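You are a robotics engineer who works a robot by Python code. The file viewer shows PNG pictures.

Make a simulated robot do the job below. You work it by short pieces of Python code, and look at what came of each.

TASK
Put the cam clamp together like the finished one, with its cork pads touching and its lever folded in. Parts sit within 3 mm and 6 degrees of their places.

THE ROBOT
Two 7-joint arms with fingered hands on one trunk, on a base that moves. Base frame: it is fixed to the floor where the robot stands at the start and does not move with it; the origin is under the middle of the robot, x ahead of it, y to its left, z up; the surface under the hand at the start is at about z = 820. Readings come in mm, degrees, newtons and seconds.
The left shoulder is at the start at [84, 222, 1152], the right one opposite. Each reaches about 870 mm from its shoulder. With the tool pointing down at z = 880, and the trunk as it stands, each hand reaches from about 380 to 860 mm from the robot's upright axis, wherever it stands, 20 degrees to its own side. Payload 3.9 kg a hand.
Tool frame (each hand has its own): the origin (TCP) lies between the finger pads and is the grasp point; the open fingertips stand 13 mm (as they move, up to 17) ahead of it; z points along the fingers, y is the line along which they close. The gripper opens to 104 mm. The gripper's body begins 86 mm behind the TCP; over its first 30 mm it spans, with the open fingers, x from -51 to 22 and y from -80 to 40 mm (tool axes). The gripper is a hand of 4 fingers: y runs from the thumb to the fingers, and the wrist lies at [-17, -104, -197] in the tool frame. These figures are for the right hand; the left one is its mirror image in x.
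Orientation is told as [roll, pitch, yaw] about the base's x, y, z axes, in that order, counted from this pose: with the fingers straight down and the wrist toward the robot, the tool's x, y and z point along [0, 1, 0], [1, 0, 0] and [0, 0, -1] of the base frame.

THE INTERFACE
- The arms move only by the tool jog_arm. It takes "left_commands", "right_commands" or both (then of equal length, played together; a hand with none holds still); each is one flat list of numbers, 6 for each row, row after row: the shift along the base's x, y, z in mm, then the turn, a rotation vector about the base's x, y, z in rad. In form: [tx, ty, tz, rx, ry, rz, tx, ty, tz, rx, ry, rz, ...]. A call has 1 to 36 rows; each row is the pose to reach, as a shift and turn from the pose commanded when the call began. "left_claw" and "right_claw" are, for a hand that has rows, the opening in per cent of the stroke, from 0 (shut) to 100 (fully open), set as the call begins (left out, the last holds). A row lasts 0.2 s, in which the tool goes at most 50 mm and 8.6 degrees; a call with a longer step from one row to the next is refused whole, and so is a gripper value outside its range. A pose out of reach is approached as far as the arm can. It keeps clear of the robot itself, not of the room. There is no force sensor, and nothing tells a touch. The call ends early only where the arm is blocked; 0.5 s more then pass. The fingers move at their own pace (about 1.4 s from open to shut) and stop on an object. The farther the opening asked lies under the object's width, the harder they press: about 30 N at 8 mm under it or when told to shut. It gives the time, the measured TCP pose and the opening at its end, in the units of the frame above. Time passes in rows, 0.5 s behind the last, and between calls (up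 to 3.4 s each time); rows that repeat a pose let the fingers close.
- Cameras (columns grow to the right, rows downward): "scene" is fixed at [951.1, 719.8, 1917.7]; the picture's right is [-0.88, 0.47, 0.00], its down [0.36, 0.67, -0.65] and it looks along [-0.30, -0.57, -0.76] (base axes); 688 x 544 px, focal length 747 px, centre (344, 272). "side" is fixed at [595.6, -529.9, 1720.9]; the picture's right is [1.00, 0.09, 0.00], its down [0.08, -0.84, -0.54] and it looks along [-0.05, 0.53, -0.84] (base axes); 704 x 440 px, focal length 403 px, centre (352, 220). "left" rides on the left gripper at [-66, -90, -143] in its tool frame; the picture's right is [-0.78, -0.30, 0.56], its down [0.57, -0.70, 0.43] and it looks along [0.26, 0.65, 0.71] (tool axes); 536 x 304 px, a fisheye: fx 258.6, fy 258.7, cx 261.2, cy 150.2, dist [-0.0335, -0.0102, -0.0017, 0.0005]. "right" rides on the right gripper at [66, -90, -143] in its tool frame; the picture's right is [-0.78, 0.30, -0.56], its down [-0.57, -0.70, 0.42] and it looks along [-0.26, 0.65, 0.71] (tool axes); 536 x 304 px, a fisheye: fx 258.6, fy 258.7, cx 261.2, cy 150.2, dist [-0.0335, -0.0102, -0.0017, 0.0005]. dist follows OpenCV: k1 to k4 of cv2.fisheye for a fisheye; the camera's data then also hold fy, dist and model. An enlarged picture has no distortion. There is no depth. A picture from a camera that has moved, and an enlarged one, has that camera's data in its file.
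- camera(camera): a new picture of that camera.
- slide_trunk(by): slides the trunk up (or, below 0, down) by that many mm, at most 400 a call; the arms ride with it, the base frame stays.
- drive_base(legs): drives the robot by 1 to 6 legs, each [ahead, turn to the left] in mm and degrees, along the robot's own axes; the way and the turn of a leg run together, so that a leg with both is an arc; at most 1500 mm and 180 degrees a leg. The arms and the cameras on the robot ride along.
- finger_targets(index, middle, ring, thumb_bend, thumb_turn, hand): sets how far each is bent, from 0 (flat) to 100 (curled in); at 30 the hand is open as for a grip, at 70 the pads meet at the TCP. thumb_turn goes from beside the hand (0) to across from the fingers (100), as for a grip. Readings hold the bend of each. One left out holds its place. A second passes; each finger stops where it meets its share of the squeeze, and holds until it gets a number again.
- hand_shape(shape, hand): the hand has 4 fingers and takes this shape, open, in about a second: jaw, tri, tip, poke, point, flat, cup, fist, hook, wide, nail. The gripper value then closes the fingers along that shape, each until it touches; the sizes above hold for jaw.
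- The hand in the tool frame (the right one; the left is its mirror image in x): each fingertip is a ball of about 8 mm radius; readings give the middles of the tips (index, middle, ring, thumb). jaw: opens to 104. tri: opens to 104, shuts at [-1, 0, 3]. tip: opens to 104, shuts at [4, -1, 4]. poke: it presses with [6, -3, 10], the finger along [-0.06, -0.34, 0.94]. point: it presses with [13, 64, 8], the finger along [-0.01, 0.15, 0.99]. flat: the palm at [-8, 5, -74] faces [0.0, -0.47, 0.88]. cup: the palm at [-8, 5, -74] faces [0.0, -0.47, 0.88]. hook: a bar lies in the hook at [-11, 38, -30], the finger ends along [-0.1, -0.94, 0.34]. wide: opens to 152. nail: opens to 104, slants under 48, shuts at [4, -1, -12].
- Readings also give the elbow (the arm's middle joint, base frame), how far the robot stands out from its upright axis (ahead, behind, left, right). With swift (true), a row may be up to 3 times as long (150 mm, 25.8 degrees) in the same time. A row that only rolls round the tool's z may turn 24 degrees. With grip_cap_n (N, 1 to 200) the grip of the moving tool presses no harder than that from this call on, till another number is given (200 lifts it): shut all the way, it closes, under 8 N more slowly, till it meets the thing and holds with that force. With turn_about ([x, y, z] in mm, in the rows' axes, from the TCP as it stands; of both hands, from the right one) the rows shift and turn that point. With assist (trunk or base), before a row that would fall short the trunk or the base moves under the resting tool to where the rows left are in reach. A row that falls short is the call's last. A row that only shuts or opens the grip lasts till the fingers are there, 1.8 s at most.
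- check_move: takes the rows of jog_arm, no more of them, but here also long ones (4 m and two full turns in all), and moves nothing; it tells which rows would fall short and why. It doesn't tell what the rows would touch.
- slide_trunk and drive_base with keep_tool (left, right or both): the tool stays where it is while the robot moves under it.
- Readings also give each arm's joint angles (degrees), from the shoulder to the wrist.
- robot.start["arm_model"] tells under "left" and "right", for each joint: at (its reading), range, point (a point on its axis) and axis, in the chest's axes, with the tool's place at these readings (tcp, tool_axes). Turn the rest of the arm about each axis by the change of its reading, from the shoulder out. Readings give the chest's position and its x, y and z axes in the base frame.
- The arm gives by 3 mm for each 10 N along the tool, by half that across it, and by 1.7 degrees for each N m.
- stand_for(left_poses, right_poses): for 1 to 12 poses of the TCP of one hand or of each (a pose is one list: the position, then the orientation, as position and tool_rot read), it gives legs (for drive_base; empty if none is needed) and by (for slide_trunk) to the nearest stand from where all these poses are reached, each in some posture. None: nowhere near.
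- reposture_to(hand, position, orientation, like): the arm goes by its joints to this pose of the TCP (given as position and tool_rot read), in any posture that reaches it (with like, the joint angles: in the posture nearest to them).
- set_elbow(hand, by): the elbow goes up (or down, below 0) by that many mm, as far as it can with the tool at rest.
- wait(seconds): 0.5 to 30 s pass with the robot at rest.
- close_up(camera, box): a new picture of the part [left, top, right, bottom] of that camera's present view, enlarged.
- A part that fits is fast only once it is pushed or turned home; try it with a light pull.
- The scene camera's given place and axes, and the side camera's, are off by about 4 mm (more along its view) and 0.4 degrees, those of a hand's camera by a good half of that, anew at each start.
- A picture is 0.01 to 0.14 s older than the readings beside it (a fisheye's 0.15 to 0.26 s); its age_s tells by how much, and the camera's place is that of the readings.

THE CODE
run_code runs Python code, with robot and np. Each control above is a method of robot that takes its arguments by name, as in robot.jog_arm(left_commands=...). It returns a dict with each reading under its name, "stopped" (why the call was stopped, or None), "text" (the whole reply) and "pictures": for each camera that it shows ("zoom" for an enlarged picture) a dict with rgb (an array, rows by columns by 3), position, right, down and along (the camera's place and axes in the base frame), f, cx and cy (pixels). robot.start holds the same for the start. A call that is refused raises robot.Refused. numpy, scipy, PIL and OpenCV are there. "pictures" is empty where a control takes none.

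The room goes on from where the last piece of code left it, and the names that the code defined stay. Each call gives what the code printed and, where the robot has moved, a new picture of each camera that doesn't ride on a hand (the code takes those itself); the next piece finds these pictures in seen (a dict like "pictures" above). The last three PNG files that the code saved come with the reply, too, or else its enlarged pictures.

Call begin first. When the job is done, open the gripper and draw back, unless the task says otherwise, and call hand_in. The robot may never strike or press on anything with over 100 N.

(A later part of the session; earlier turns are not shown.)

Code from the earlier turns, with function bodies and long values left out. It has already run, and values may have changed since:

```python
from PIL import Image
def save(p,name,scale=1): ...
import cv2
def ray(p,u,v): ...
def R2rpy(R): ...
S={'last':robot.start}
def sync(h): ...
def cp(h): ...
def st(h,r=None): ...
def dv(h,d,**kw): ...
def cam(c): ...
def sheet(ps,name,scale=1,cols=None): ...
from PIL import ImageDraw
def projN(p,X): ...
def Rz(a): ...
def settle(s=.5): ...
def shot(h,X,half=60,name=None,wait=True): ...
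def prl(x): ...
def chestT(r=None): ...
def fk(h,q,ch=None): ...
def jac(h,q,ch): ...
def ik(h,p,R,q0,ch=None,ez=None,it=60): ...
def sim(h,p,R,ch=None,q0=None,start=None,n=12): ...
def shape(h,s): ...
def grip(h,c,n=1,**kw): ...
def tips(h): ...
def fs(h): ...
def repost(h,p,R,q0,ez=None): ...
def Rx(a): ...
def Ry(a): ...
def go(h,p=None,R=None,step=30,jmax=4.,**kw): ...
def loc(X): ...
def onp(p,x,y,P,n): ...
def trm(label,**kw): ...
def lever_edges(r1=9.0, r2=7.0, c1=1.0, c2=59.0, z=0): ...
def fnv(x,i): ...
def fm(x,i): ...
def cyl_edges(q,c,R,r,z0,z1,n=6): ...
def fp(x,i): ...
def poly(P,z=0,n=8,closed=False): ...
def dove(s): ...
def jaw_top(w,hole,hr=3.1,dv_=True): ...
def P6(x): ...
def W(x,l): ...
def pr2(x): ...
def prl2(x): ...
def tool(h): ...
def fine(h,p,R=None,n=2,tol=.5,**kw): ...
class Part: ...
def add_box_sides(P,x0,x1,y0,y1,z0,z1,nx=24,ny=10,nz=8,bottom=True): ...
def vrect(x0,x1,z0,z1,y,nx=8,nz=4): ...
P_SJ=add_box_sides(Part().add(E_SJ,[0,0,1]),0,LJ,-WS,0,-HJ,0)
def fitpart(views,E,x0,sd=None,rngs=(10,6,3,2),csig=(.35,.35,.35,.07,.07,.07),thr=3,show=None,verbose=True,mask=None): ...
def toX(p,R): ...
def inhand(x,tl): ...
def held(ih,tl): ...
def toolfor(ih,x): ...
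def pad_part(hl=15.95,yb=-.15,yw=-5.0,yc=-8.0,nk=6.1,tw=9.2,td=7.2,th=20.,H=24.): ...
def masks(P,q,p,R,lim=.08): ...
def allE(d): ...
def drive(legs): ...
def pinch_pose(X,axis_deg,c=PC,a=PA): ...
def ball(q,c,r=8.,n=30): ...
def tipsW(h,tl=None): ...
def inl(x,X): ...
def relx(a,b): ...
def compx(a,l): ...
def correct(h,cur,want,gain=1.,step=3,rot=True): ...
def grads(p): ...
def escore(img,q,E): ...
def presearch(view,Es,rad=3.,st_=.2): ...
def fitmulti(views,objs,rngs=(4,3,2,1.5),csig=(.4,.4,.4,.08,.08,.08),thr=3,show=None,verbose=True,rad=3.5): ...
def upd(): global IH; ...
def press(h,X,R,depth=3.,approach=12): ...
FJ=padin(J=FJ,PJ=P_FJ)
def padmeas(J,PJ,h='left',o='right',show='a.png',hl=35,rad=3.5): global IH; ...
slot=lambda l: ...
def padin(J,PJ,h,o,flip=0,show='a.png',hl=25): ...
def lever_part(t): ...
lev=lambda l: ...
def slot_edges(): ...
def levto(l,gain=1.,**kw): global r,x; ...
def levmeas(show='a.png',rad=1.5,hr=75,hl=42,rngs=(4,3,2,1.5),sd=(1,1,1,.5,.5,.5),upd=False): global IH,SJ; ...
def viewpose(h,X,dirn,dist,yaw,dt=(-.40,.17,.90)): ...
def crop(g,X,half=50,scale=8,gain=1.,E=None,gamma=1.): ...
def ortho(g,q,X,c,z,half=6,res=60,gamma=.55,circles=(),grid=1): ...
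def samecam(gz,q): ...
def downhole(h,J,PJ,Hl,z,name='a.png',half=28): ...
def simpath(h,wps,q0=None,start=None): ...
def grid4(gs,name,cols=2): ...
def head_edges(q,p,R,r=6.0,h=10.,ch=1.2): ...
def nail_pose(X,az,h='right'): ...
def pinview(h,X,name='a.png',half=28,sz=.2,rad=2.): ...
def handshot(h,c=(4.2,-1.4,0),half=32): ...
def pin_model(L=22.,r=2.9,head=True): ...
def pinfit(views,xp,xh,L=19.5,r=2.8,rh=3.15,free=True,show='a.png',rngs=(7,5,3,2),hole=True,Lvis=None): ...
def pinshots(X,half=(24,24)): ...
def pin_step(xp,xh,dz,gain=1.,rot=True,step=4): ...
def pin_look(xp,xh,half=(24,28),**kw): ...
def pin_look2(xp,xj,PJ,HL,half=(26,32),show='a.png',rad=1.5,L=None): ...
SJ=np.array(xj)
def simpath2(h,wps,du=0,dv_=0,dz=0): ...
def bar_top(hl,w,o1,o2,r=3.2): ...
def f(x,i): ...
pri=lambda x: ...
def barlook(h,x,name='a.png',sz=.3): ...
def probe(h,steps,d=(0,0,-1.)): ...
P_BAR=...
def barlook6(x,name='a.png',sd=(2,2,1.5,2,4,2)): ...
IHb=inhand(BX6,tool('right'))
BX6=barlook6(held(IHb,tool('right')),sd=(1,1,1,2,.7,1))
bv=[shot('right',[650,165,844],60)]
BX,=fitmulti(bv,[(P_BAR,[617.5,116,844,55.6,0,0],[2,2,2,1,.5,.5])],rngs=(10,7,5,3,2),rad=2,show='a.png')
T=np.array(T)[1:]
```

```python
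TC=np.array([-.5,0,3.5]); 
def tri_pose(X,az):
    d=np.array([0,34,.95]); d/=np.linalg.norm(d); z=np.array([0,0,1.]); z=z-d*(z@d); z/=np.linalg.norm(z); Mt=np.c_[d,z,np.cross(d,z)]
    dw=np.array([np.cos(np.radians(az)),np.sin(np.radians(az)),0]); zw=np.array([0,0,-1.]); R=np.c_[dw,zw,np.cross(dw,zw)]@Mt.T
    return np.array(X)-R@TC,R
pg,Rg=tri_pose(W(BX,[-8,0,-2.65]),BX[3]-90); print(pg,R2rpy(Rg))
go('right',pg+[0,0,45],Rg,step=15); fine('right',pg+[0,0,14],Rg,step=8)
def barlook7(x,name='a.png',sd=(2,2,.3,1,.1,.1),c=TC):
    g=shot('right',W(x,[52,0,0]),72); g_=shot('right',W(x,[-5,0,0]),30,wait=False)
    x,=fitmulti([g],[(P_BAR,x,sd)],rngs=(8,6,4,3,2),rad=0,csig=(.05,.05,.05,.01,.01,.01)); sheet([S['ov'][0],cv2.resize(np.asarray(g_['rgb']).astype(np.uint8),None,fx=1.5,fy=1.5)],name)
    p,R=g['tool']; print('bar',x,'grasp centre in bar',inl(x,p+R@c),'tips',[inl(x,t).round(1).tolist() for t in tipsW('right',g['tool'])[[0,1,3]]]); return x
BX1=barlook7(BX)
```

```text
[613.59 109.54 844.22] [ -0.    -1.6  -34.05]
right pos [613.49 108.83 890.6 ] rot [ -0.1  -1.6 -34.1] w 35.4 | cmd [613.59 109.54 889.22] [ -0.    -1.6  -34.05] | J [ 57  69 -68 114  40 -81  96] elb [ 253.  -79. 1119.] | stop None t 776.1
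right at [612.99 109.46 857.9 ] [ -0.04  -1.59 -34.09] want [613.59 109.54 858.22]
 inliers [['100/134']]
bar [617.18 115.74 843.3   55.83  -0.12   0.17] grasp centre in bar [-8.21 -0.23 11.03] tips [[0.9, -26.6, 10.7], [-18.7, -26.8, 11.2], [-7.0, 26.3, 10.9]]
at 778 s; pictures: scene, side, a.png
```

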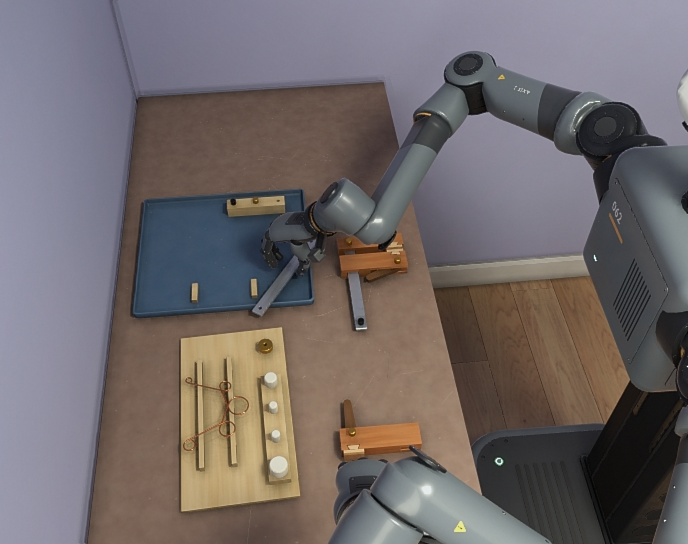

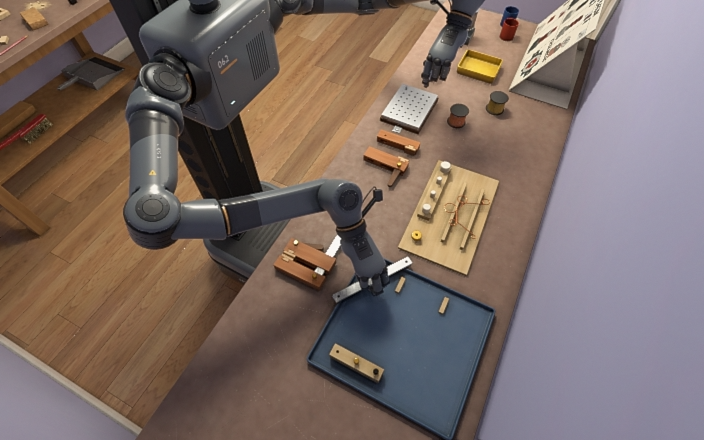

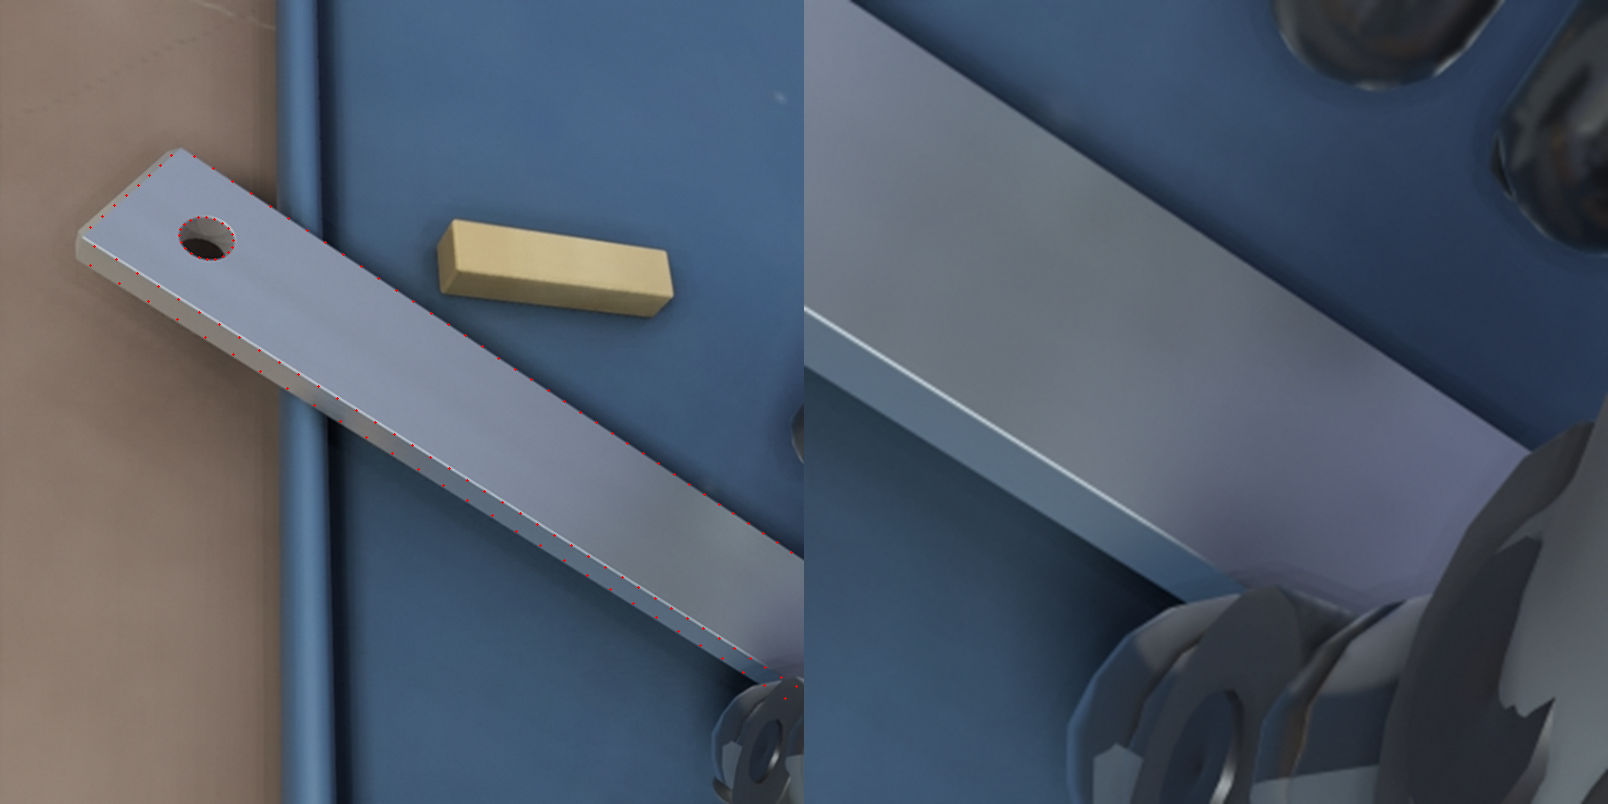

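```python
grip('right',28,n=2); dv('right',[0,0,-13.7],step=3); BX1=barlook7(BX1,'a.png')
```

```text
right pos [611.6  110.54 843.7 ] rot [ -0.   -1.5 -34.1] w 28.8 | cmd [613.64 110.02 843.6 ] [ -0.    -1.6  -34.05] | J [ 54  67 -72 111  35 -77  99] elb [ 254.  -72. 1097.] | stop None t 780.9
 inliers [['103/132']]
bar [616.85 116.91 843.28  55.79  -0.07   0.2 ] grasp centre in bar [-9.27  0.59 -3.26] tips [[0.4, -22.2, -2.8], [-19.4, -21.8, -3.7], [-8.7, 23.3, -2.9]]
at 781 s; pictures: scene, side, a.png
```

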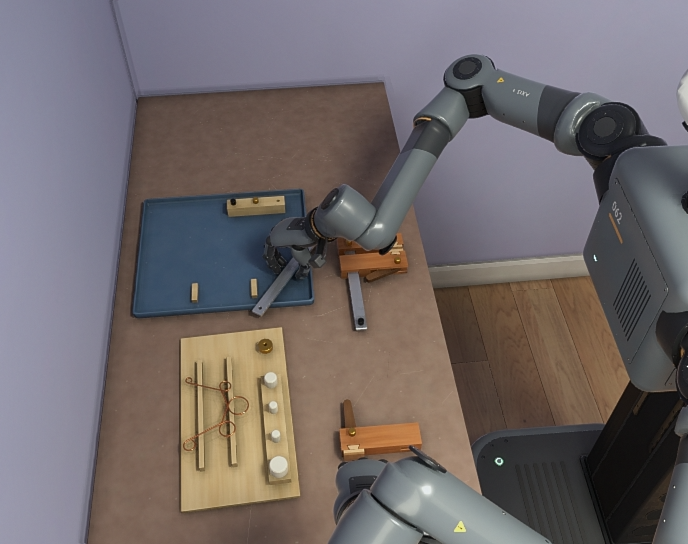

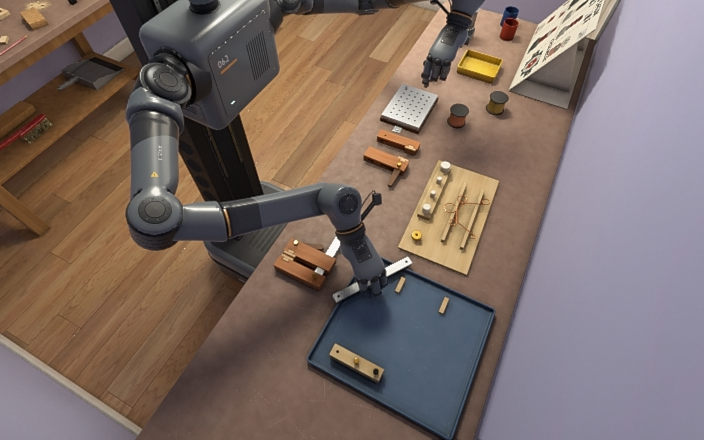

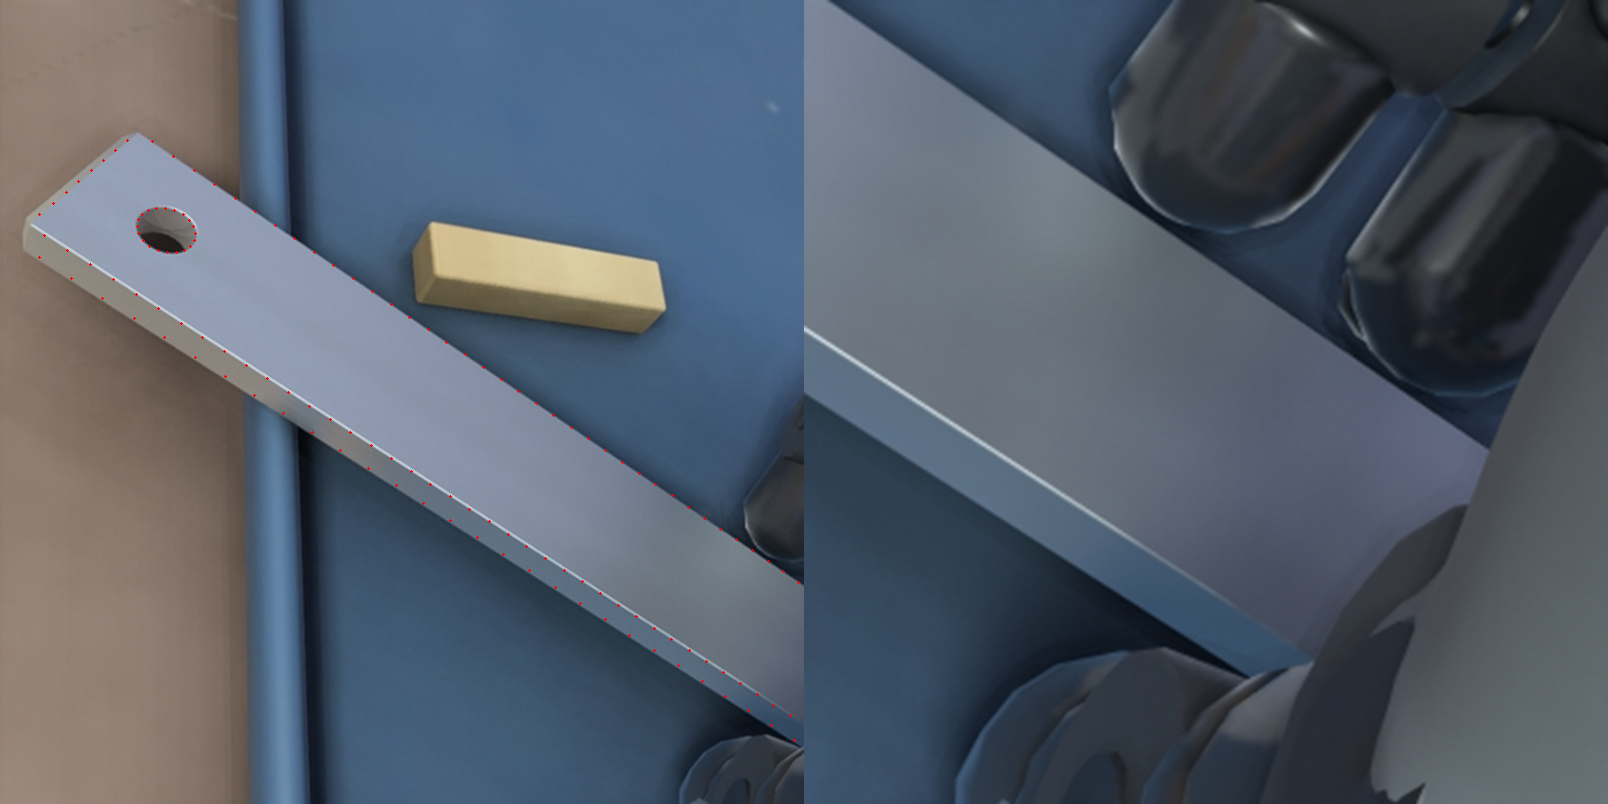

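```python
grip('right',0,n=4,grip_cap_n=12); fs('right'); BX1=barlook7(BX1,'a.png',sd=(2,2,.5,1,1,.3)); IHb=inhand(BX1,tool('right'))
dv('right',[0,0,15],step=3); settle(1.5); fs('right'); BX2=barlook7(held(IHb,tool('right')),'b.png',sd=(1,1,.5,1,1,1)); print(held(IHb,tool('right')))
```

```text
right tri w 13.1 bend [65.0, 65.0, 100.0, 64.0, 100.0] tips [[7.8, 13.5, 3.7], [-10.6, 14.4, 4.3], [-30.1, -6.9, -61.5], [-0.2, -17.6, 2.8]]
 inliers [['63/131']]
bar [618.39 116.93 842.35  55.66   3.75   0.51] grasp centre in bar [-10.16   1.61  -2.66] tips [[-1.8, -11.8, -1.5], [-20.2, -12.9, -2.2], [-9.9, 19.2, -3.6]]
right pos [611.99 109.84 859.5 ] rot [ -0.   -1.5 -34.1] w 13.0 | cmd [613.64 110.02 858.6 ] [ -0.    -1.6  -34.05] | J [ 55  68 -71 112  37 -78  98] elb [ 255.  -79. 1107.] | stop None t 785.0
right tri w 13.0 bend [65.0, 65.0, 100.0, 64.0, 100.0] tips [[7.8, 13.5, 3.7], [-10.6, 14.4, 4.3], [-30.0, -4.6, -63.8], [-0.2, -17.6, 2.8]]
 inliers [['57/130']]
bar [619.25 116.73 859.24  56.21   3.91   1.72] grasp centre in bar [-9.78  1.55 -2.59] tips [[-1.6, -11.9, -1.3], [-19.9, -12.8, -2.3], [-9.4, 19.1, -3.6]]
[619.56 116.9  859.5   55.63   3.74   0.58]
at 787 s; pictures: scene, side, a.png, b.png
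```

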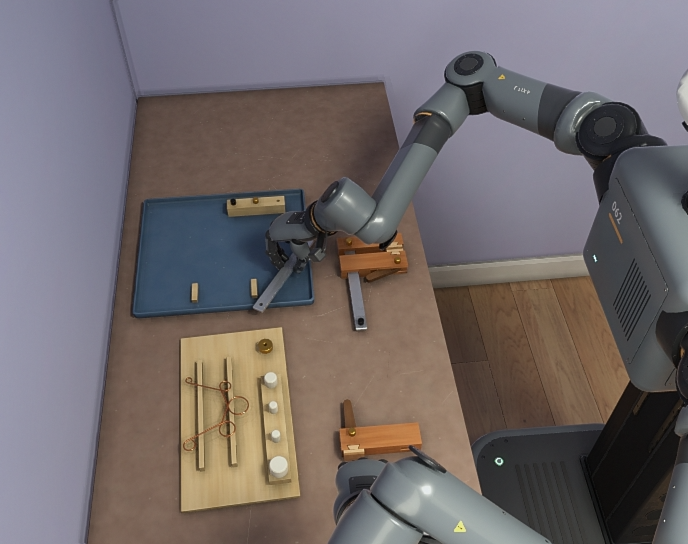

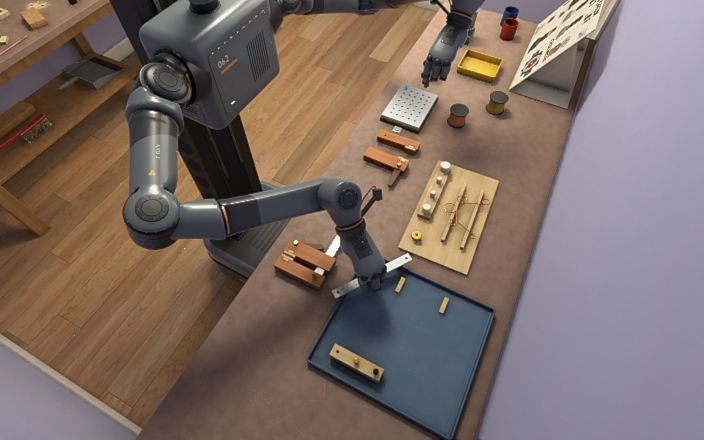

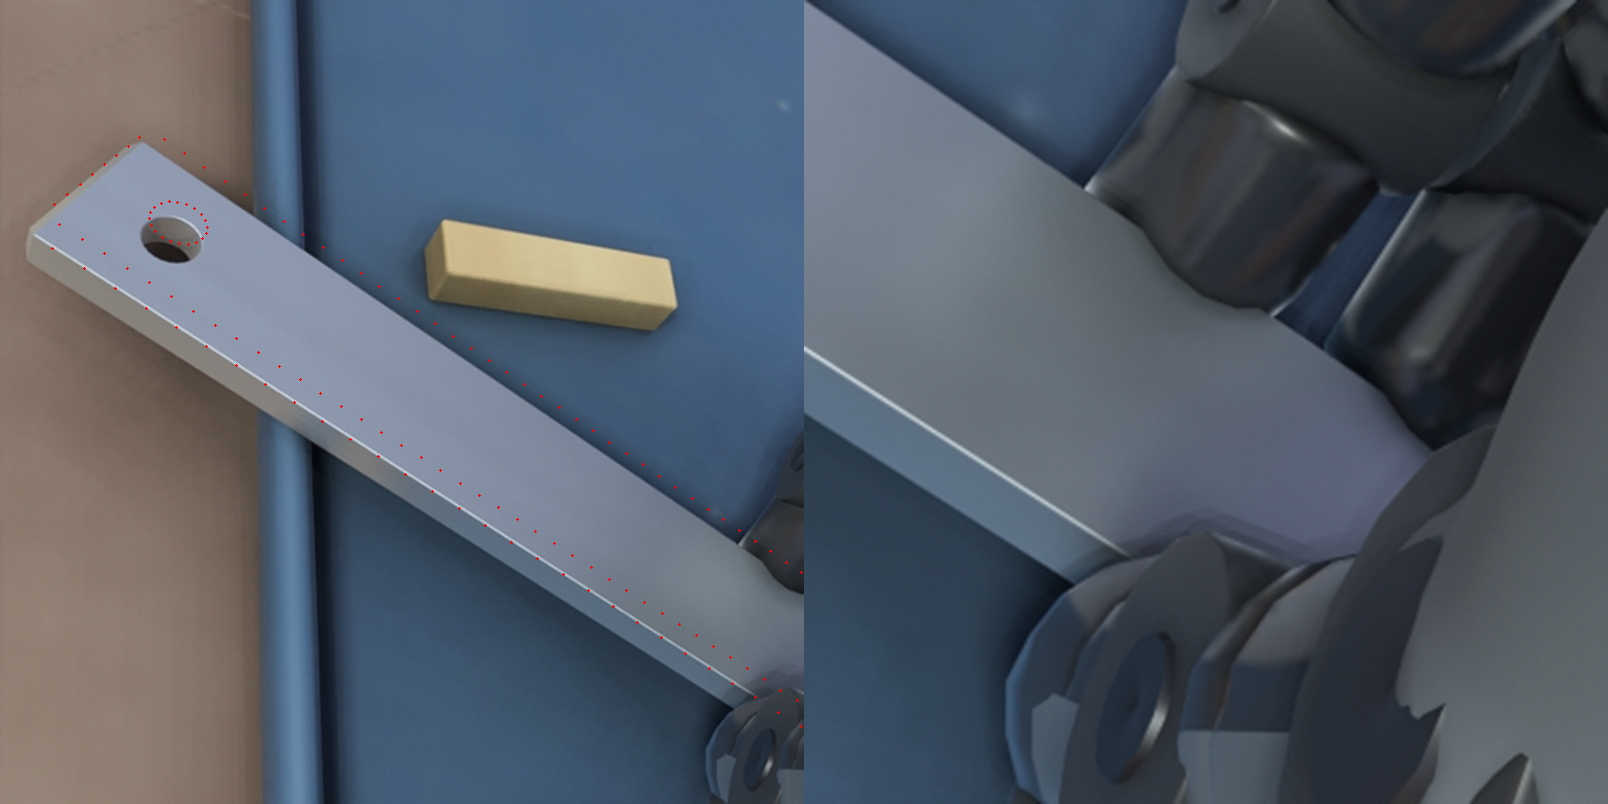

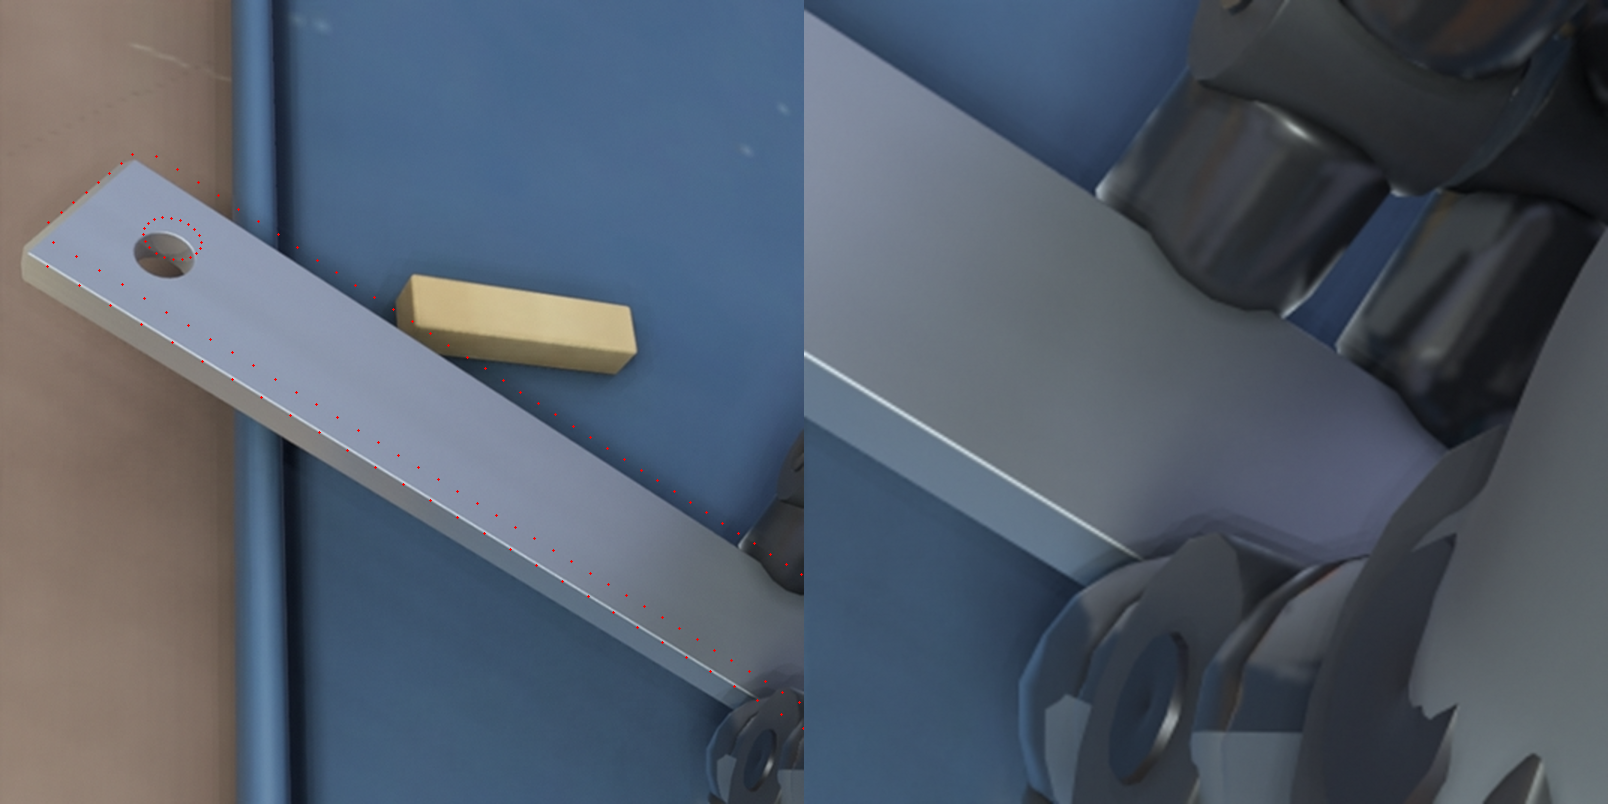

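```python
x0=np.r_[W(BX2,[0,3.2,0]),56.2,0,0.5]; BX2=barlook7(x0,'a.png',sd=(1,1,.3,1,.5,.7)); IHb=inhand(BX2,tool('right'))
print('SJ',SJ,'FJ',FJ)
MX=22.3
BW0=compx(SJ,[MX,-37.75-105-25,-9.5+35,90,0,0]); print(BW0)
p,R=toolfor(IHb,BW0); print(p,R2rpy(R))
simpath('right',[(cp('right')[0]+[0,0,50],cp('right')[1]),((560,250,905),Rz(17)@cp('right')[1]),((p[0],p[1],900),R),(p,R)])
```

```text
inliers [['90/129']]
bar [615.99 117.38 859.75  56.88   0.91   0.63] grasp centre in bar [-8.63 -1.37 -2.77] tips [[-0.6, -15.0, -2.3], [-19.0, -15.6, -3.0], [-8.0, 16.2, -2.8]]
SJ [423.66 490.32 844.9   -0.56] FJ [426.88 537.63 845.11   2.41]
[444.32 322.36 870.4   89.44   0.     0.  ]
[445.46 314.19 871.13] [ 0.57 -2.5  -1.56]
[613.64 110.02 908.6 ] [ -0.    -1.6  -34.05] q [ 59.  70. -67. 114.  43. -82.  96.] min|q6| 78.0 err 0.0 elb [ 254.  -78. 1127.]
(560, 250, 905) [  0.    -1.6  -17.05] q [ 62.  60. -71. 125.  37. -86.  96.] min|q6| 82.0 err 0.0 elb [ 289.  -46. 1107.]
(np.float64(445.4635414165603), np.float64(314.18892235451034), 900) [ 0.57 -2.5  -1.56] q [ 59.  60. -77. 143.  28. -90.  98.] min|q6| 86.0 err 0.0 elb [ 283.  -48. 1092.]
[445.46 314.19 871.13] [ 0.57 -2.5  -1.56] q [ 56.  59. -81. 141.  23. -87.  99.] min|q6| 87.0 err 0.0 elb [ 280.  -47. 1079.]
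at 788 s; pictures: scene, side, a.png
```

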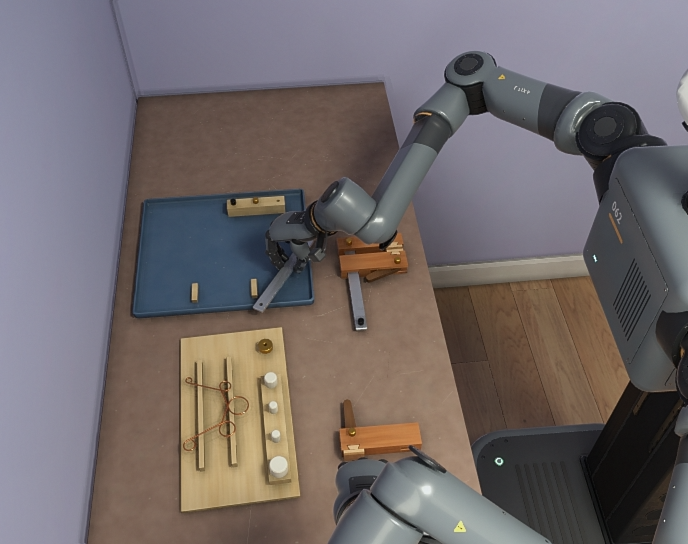

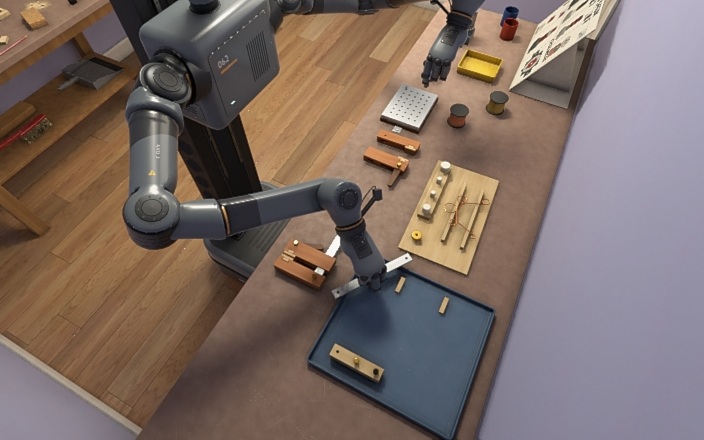

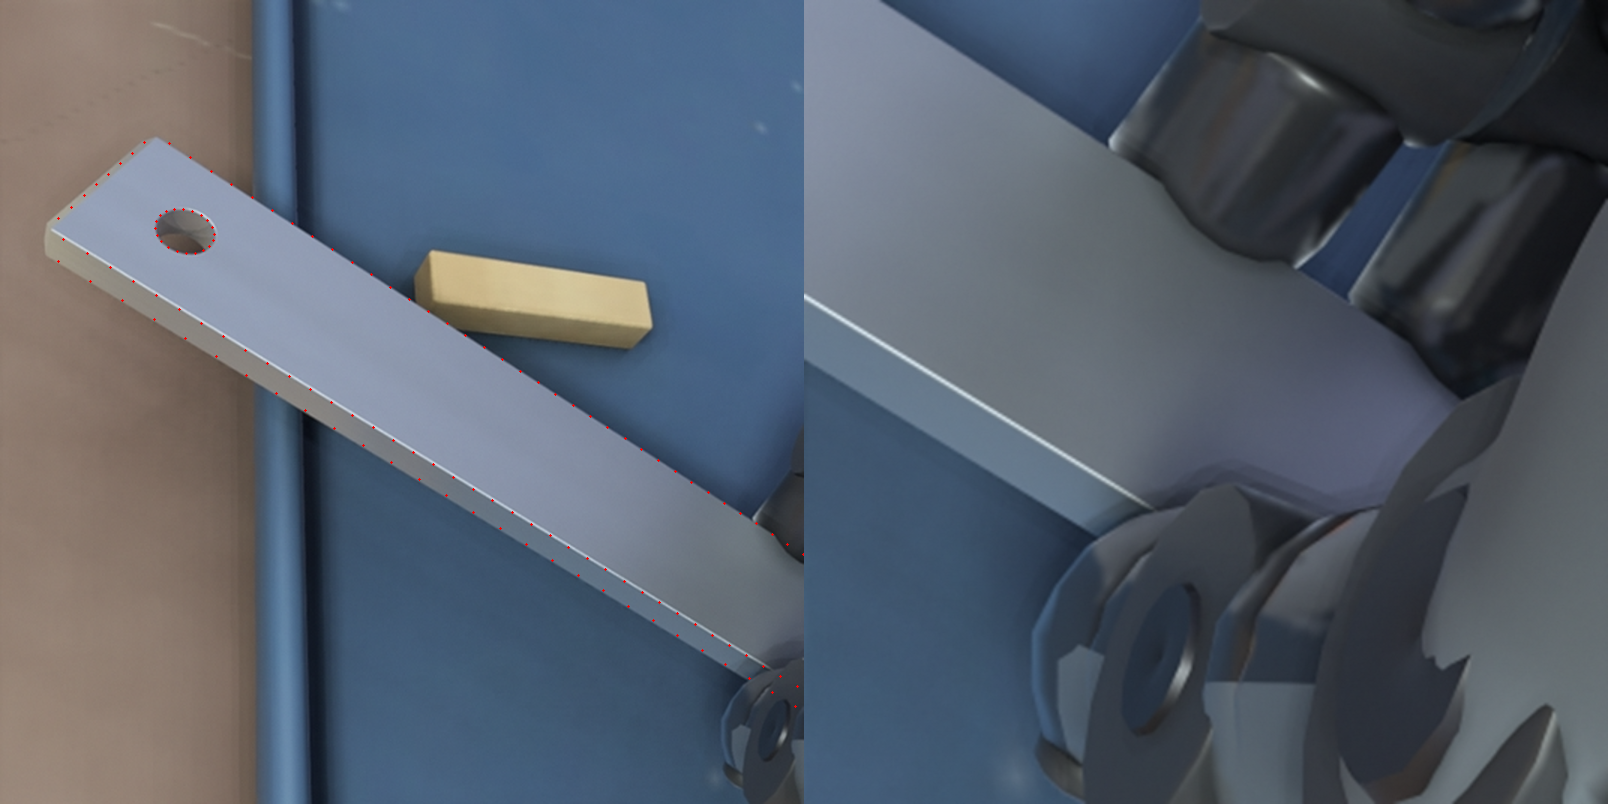

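```python
S['last']=robot.slide_trunk(by=55); sync('left'); sync('right'); st('right'); st('left')
Rc=cp('right')[1]
go('right',(560,250,910),Rz(17)@Rc,step=15); go('right',(p[0],p[1],905),R,step=15); fine('right',p,R,step=8); fs('right')
g=shot('right',W(SJ,[22,-50,-5]),50); save(g,'a.png',1.5); save(cam('right'),'b.png',1.5)
```

```text
right pos [611.88 110.12 914.1 ] rot [ -0.1  -1.5 -34.1] w 13.0 | cmd [611.88 110.12 914.1 ] [ -0.1  -1.5 -34.1] | J [ 56  68 -71 112  37 -78  98] elb [ 255.  -80. 1161.] | stop None t 788.8
left pos [ 530.8   660.41 1054.7 ] rot [  0.    0.1 -92. ] w 36.3 | cmd [ 530.8   660.41 1054.7 ] [  0.    0.1 -92. ] | J [  34   64   -6  101  108 -100  -53] elb [ 232.  837. 1119.] | stop None t 788.8
right pos [559.69 249.22 910.8 ] rot [ -0.2  -1.8 -17. ] w 13.1 | cmd [560. 250. 910.] [ -0.1  -1.5 -17.1] | J [ 58  58 -76 121  30 -83  98] elb [ 286.  -39. 1141.] | stop None t 791.1
right pos [442.93 314.92 906.6 ] rot [ 0.7 -2.6 -1.3] w 13.0 | cmd [445.46 314.19 905.  ] [ 0.57 -2.5  -1.56] | J [ 53  57 -82 139  18 -86  98] elb [ 274.  -47. 1118.] | stop None t 793.4
right at [444.96 314.17 870.62] [ 0.65 -2.52 -1.39] want [445.46 314.19 871.13]
right tri w 13.0 bend [65.0, 65.0, 100.0, 64.0, 100.0] tips [[7.8, 13.5, 3.7], [-10.6, 14.4, 4.3], [-30.0, -4.6, -63.8], [-0.2, -17.6, 2.8]]
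at 796 s; pictures: scene, side, a.png, b.png
```

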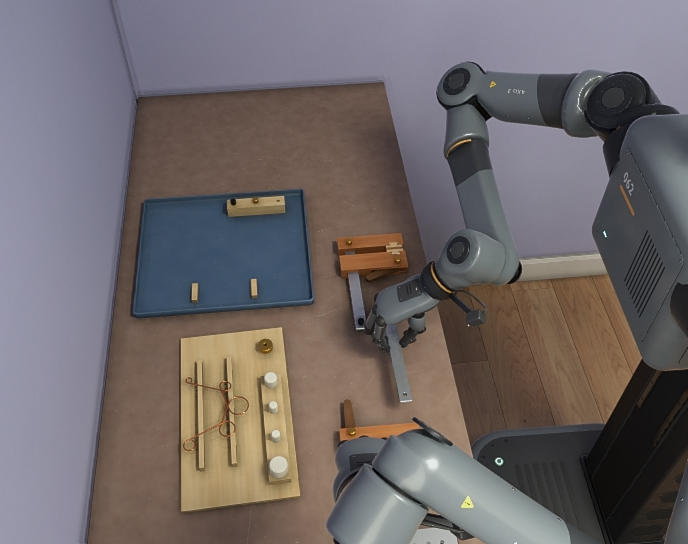

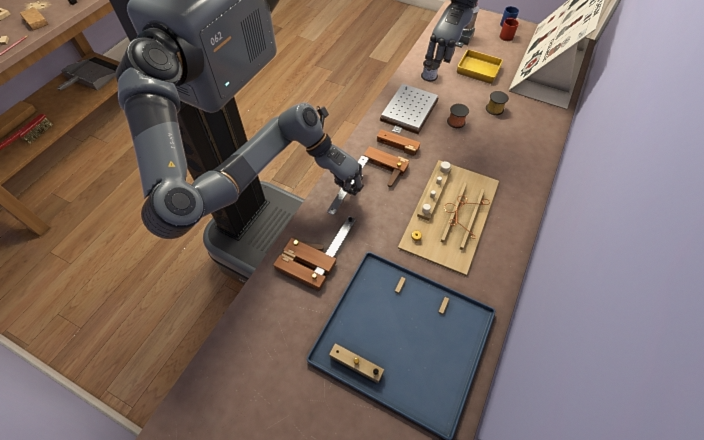

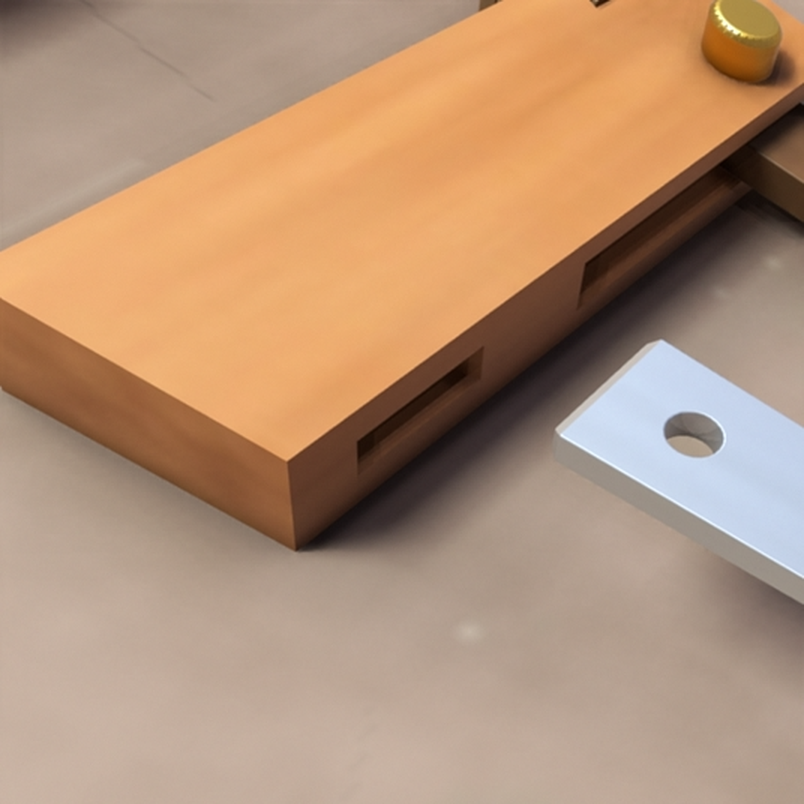

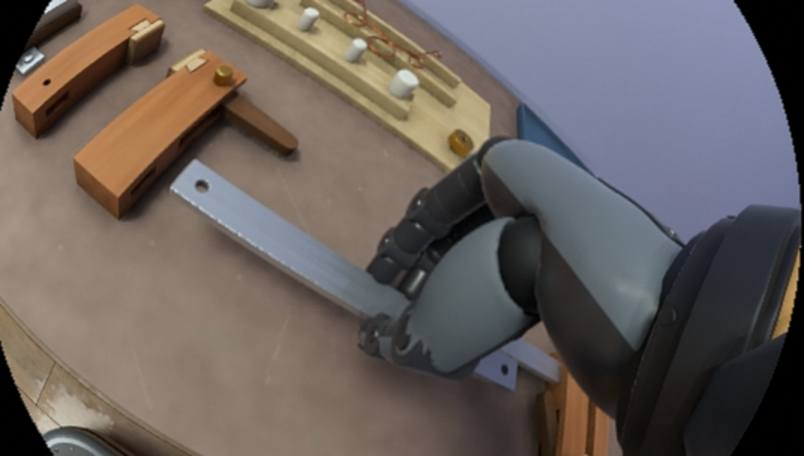

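```python
go('left',(585,560,985),[0,0,-92],step=20)
P_SJM=Part(); P_SJM.L=list(P_SJ.L)
print([(len(E),E[:,:3].min(0).round(1).tolist(),E[:,:3].max(0).round(1).tolist()) for E,n in P_SJ.L])
def bar_look(xb,xj,name='a.png',PJ=None,c=None,half=(55,60),sdb=(1.5,1.5,1,1,1.5,1),rad=1.5,vis=None):
    PJ=PJ or P_SJ; c=W(xb,[90,0,0]) if c is None else c
    settle(); vv=[shot('right',c,half[0],wait=False),shot('left',c,half[1],wait=False)]; S['vv']=vv
    PB=P_BAR
    if vis is not None:
        PB=Part()
        for E,n in P_BAR.L: PB.add(E[vis(E[:,0])],*n)
    xj,xb=fitmulti(vv,[(PJ,xj,[2,2,.3,1]),(PB,xb,sdb)],rngs=(7,5,3,2),rad=rad,show=name,thr=2)
    r=relx(xj,xb); print('jaw',xj,'bar',xb,'\n  rel',r,'tip in jaw',inl(xj,W(xb,[105,0,-2.5]))); return xb,xj
dv('right',[0,0,-25],step=5); settle()
BX3,SJ1=bar_look(held(IHb,tool('right')),SJ)
```

```text
left pos [583.66 561.03 985.5 ] rot [  0.    0.1 -92. ] w 36.3 | cmd [585. 560. 985.] [  0.   0. -92.] | J [ 42  50 -22  94  94 -92 -51] elb [ 286.  779. 1088.] | stop None t 797.8
[(134, [0.0, -37.8, 0.0], [126.9, 0.0, 0.0]), (8, [0.0, -37.8, -21.1], [0.0, -37.8, -2.9]), (8, [0.0, 0.0, -21.1], [0.0, 0.0, -2.9]), (8, [126.9, -37.8, -21.1], [126.9, -37.8, -2.9]), (8, [126.9, 0.0, -21.1], [126.9, 0.0, -2.9]), (10, [0.0, -35.5, -24.0], [0.0, -2.3, -24.0]), (10, [126.9, -35.5, -24.0], [126.9, -2.3, -24.0]), (24, [7.6, -37.8, -24.0], [119.3, -37.8, -24.0]), (24, [7.6, 0.0, -24.0], [119.3, 0.0, -24.0])]
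right pos [445.97 312.5  847.4 ] rot [ 0.6 -2.4 -1.4] w 13.1 | cmd [445.3  312.79 846.4 ] [ 0.57 -2.5  -1.56] | J [ 50  54 -88 132  10 -81 101] elb [ 271.  -40. 1098.] | stop None t 799.2
 inliers [['44/47', '59/82'], ['105/122', '144/196']]
jaw [424.77 489.23 844.64  -0.69] bar [444.44 321.68 845.91  88.84  -0.36  -0.11] 
  rel [  21.69 -167.29    1.27   89.52   -0.36   -0.11] tip in jaw [ 22.57 -62.29  -1.02]
at 800 s; pictures: scene, side, a.png
```

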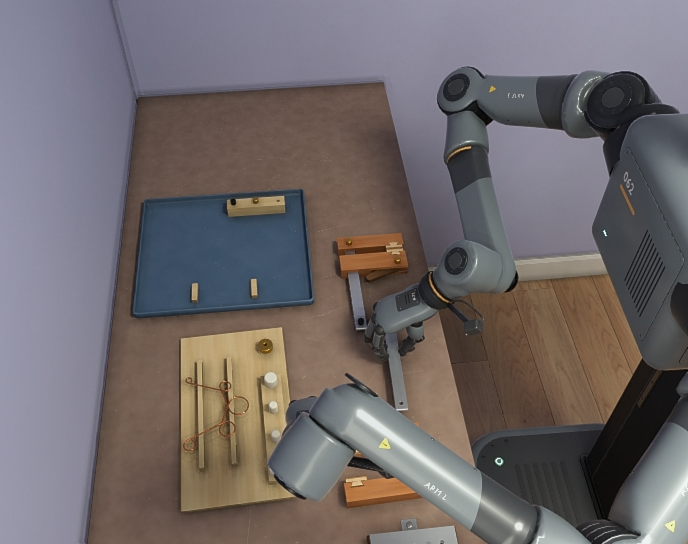

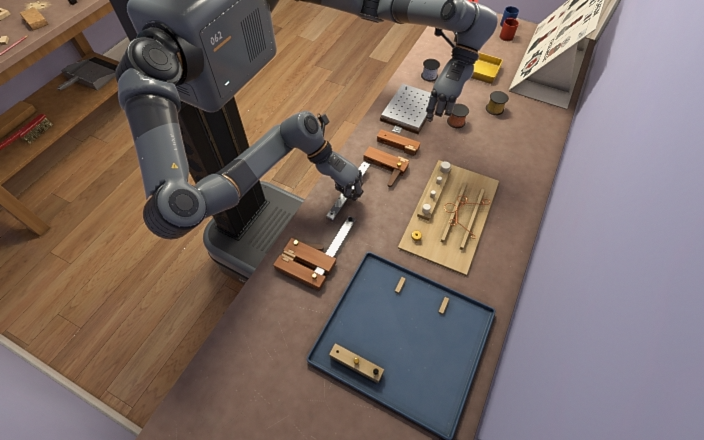

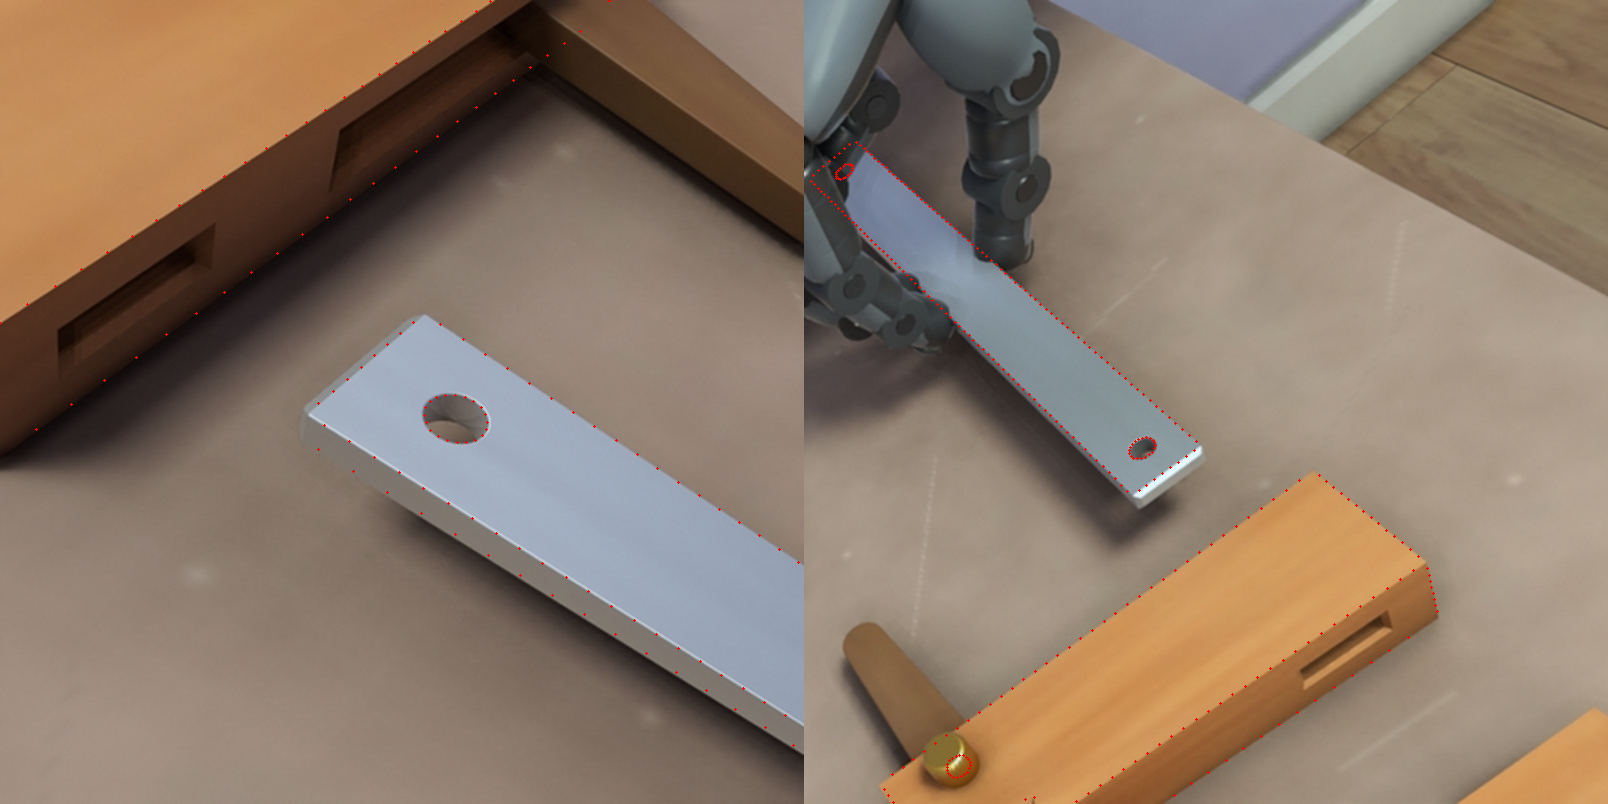

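```python
def onplane(q,px,py,J,y,sc=1.5):
    o,d=ray(q,(px+.5)/sc-.5,(py+.5)/sc-.5); p,R=P6(J); o=R.T@(o-p); d=R.T@d; return (o+d*(y-o[1])/d[1]).round(2)
print([onplane(S['cams'][0],*c,SJ1,-37.75) for c in ((58,332),(216,224),(213,267),(59,377))])
print([onplane(S['cams'][1],c[0]-804,c[1],SJ1,0) for c in ((1303,673),(1390,611),(1392,631),(1303,690))])
gz=shot('right',W(SJ1,[22,-37.75,-12]),20,wait=False); gl=shot('left',W(SJ1,[22,0,-12]),22,wait=False)
def vortho(g,q,J,y,c=(22.3,-12),hx=16,hz=12.5,res=25,gamma=.5):
    xs=np.arange(-hx,hx,1/res)+c[0]; zs=c[1]+hz-np.arange(0,2*hz,1/res); xx,zz=np.meshgrid(xs,zs); p,R=P6(J)
    a=projN(q,np.c_[xx.ravel(),np.full(xx.size,y),zz.ravel()]@R.T+p).reshape(*xx.shape,2).astype(np.float32)
    im=cv2.remap(np.asarray(g['rgb']).astype(np.uint8),a[...,0],a[...,1],cv2.INTER_CUBIC); im=Image.fromarray((255*(im/255.)**gamma).astype(np.uint8)); d=ImageDraw.Draw(im)
    for k in range(-24,1,2): t=(c[1]+hz-k)*res; d.line([0,t,15,t],fill=(0,0,255)); d.text((17,t-5),str(k),fill=(0,0,255))
    for k in range(8,38,2): t=(k-c[0]+hx)*res; d.line([t,0,t,15],fill=(0,0,255)); d.text((t-5,17),str(k),fill=(0,0,255))
    return np.array(im)
sheet([vortho(gz,samecam(gz,S['cams'][0]),SJ1,-37.75),vortho(gl,samecam(gl,S['cams'][1]),SJ1,0)],'a.png')
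```

```text
[array([ 10.87, -37.75,  -8.17]), array([ 33.91, -37.75,  -8.14]), array([ 34.15, -37.75, -16.55]), array([ 10.84, -37.75, -16.67])]
[array([32.35,  0.  , -9.88]), array([10.08,  0.  , -8.84]), array([ 10.82,   0.  , -16.98]), array([ 33.73,   0.  , -16.48])]
at 800 s; pictures: a.png
```

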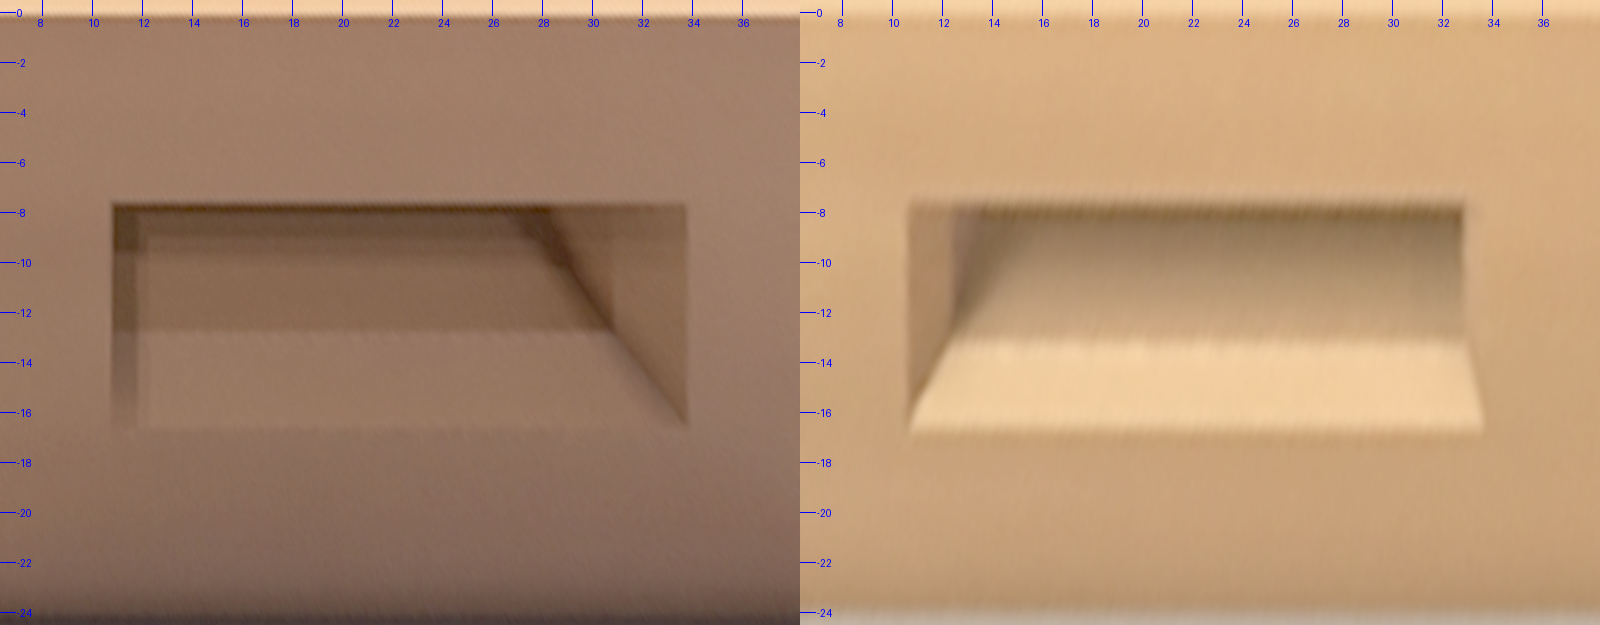

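```python
MX,MZ=22.25,-9.15
def bar_to(xb,xj,tipy,gain=1.,step=3,dz=0):
    want=compx(xj,[MX,tipy-105,MZ+dz,90,0,0]); IH=inhand(xb,tool('right'))
    if gain!=1:
        r=relx(xj,xb); w=np.array([MX,tipy-105,MZ+dz,90,0,0.]); w2=r+(w-r)*gain; w2[1]=w[1]; want=compx(xj,w2)
    correct('right',xb,want,1.,step); settle(); return held(IH,tool('right'))
xq=bar_to(BX3,SJ1,-37.75-12); BX3,SJ1=bar_look(xq,SJ1)
```

```text
inliers [['60/63', '61/81'], ['114/151', '134/188']]
jaw [424.35 489.69 844.46  -0.62] bar [444.88 332.65 836.18  90.4   -0.05   0.55] 
  rel [  22.24 -156.81   -8.28   91.02   -0.05    0.55] tip in jaw [ 20.37 -51.86 -11.79]
at 803 s; pictures: scene, side, a.png
```

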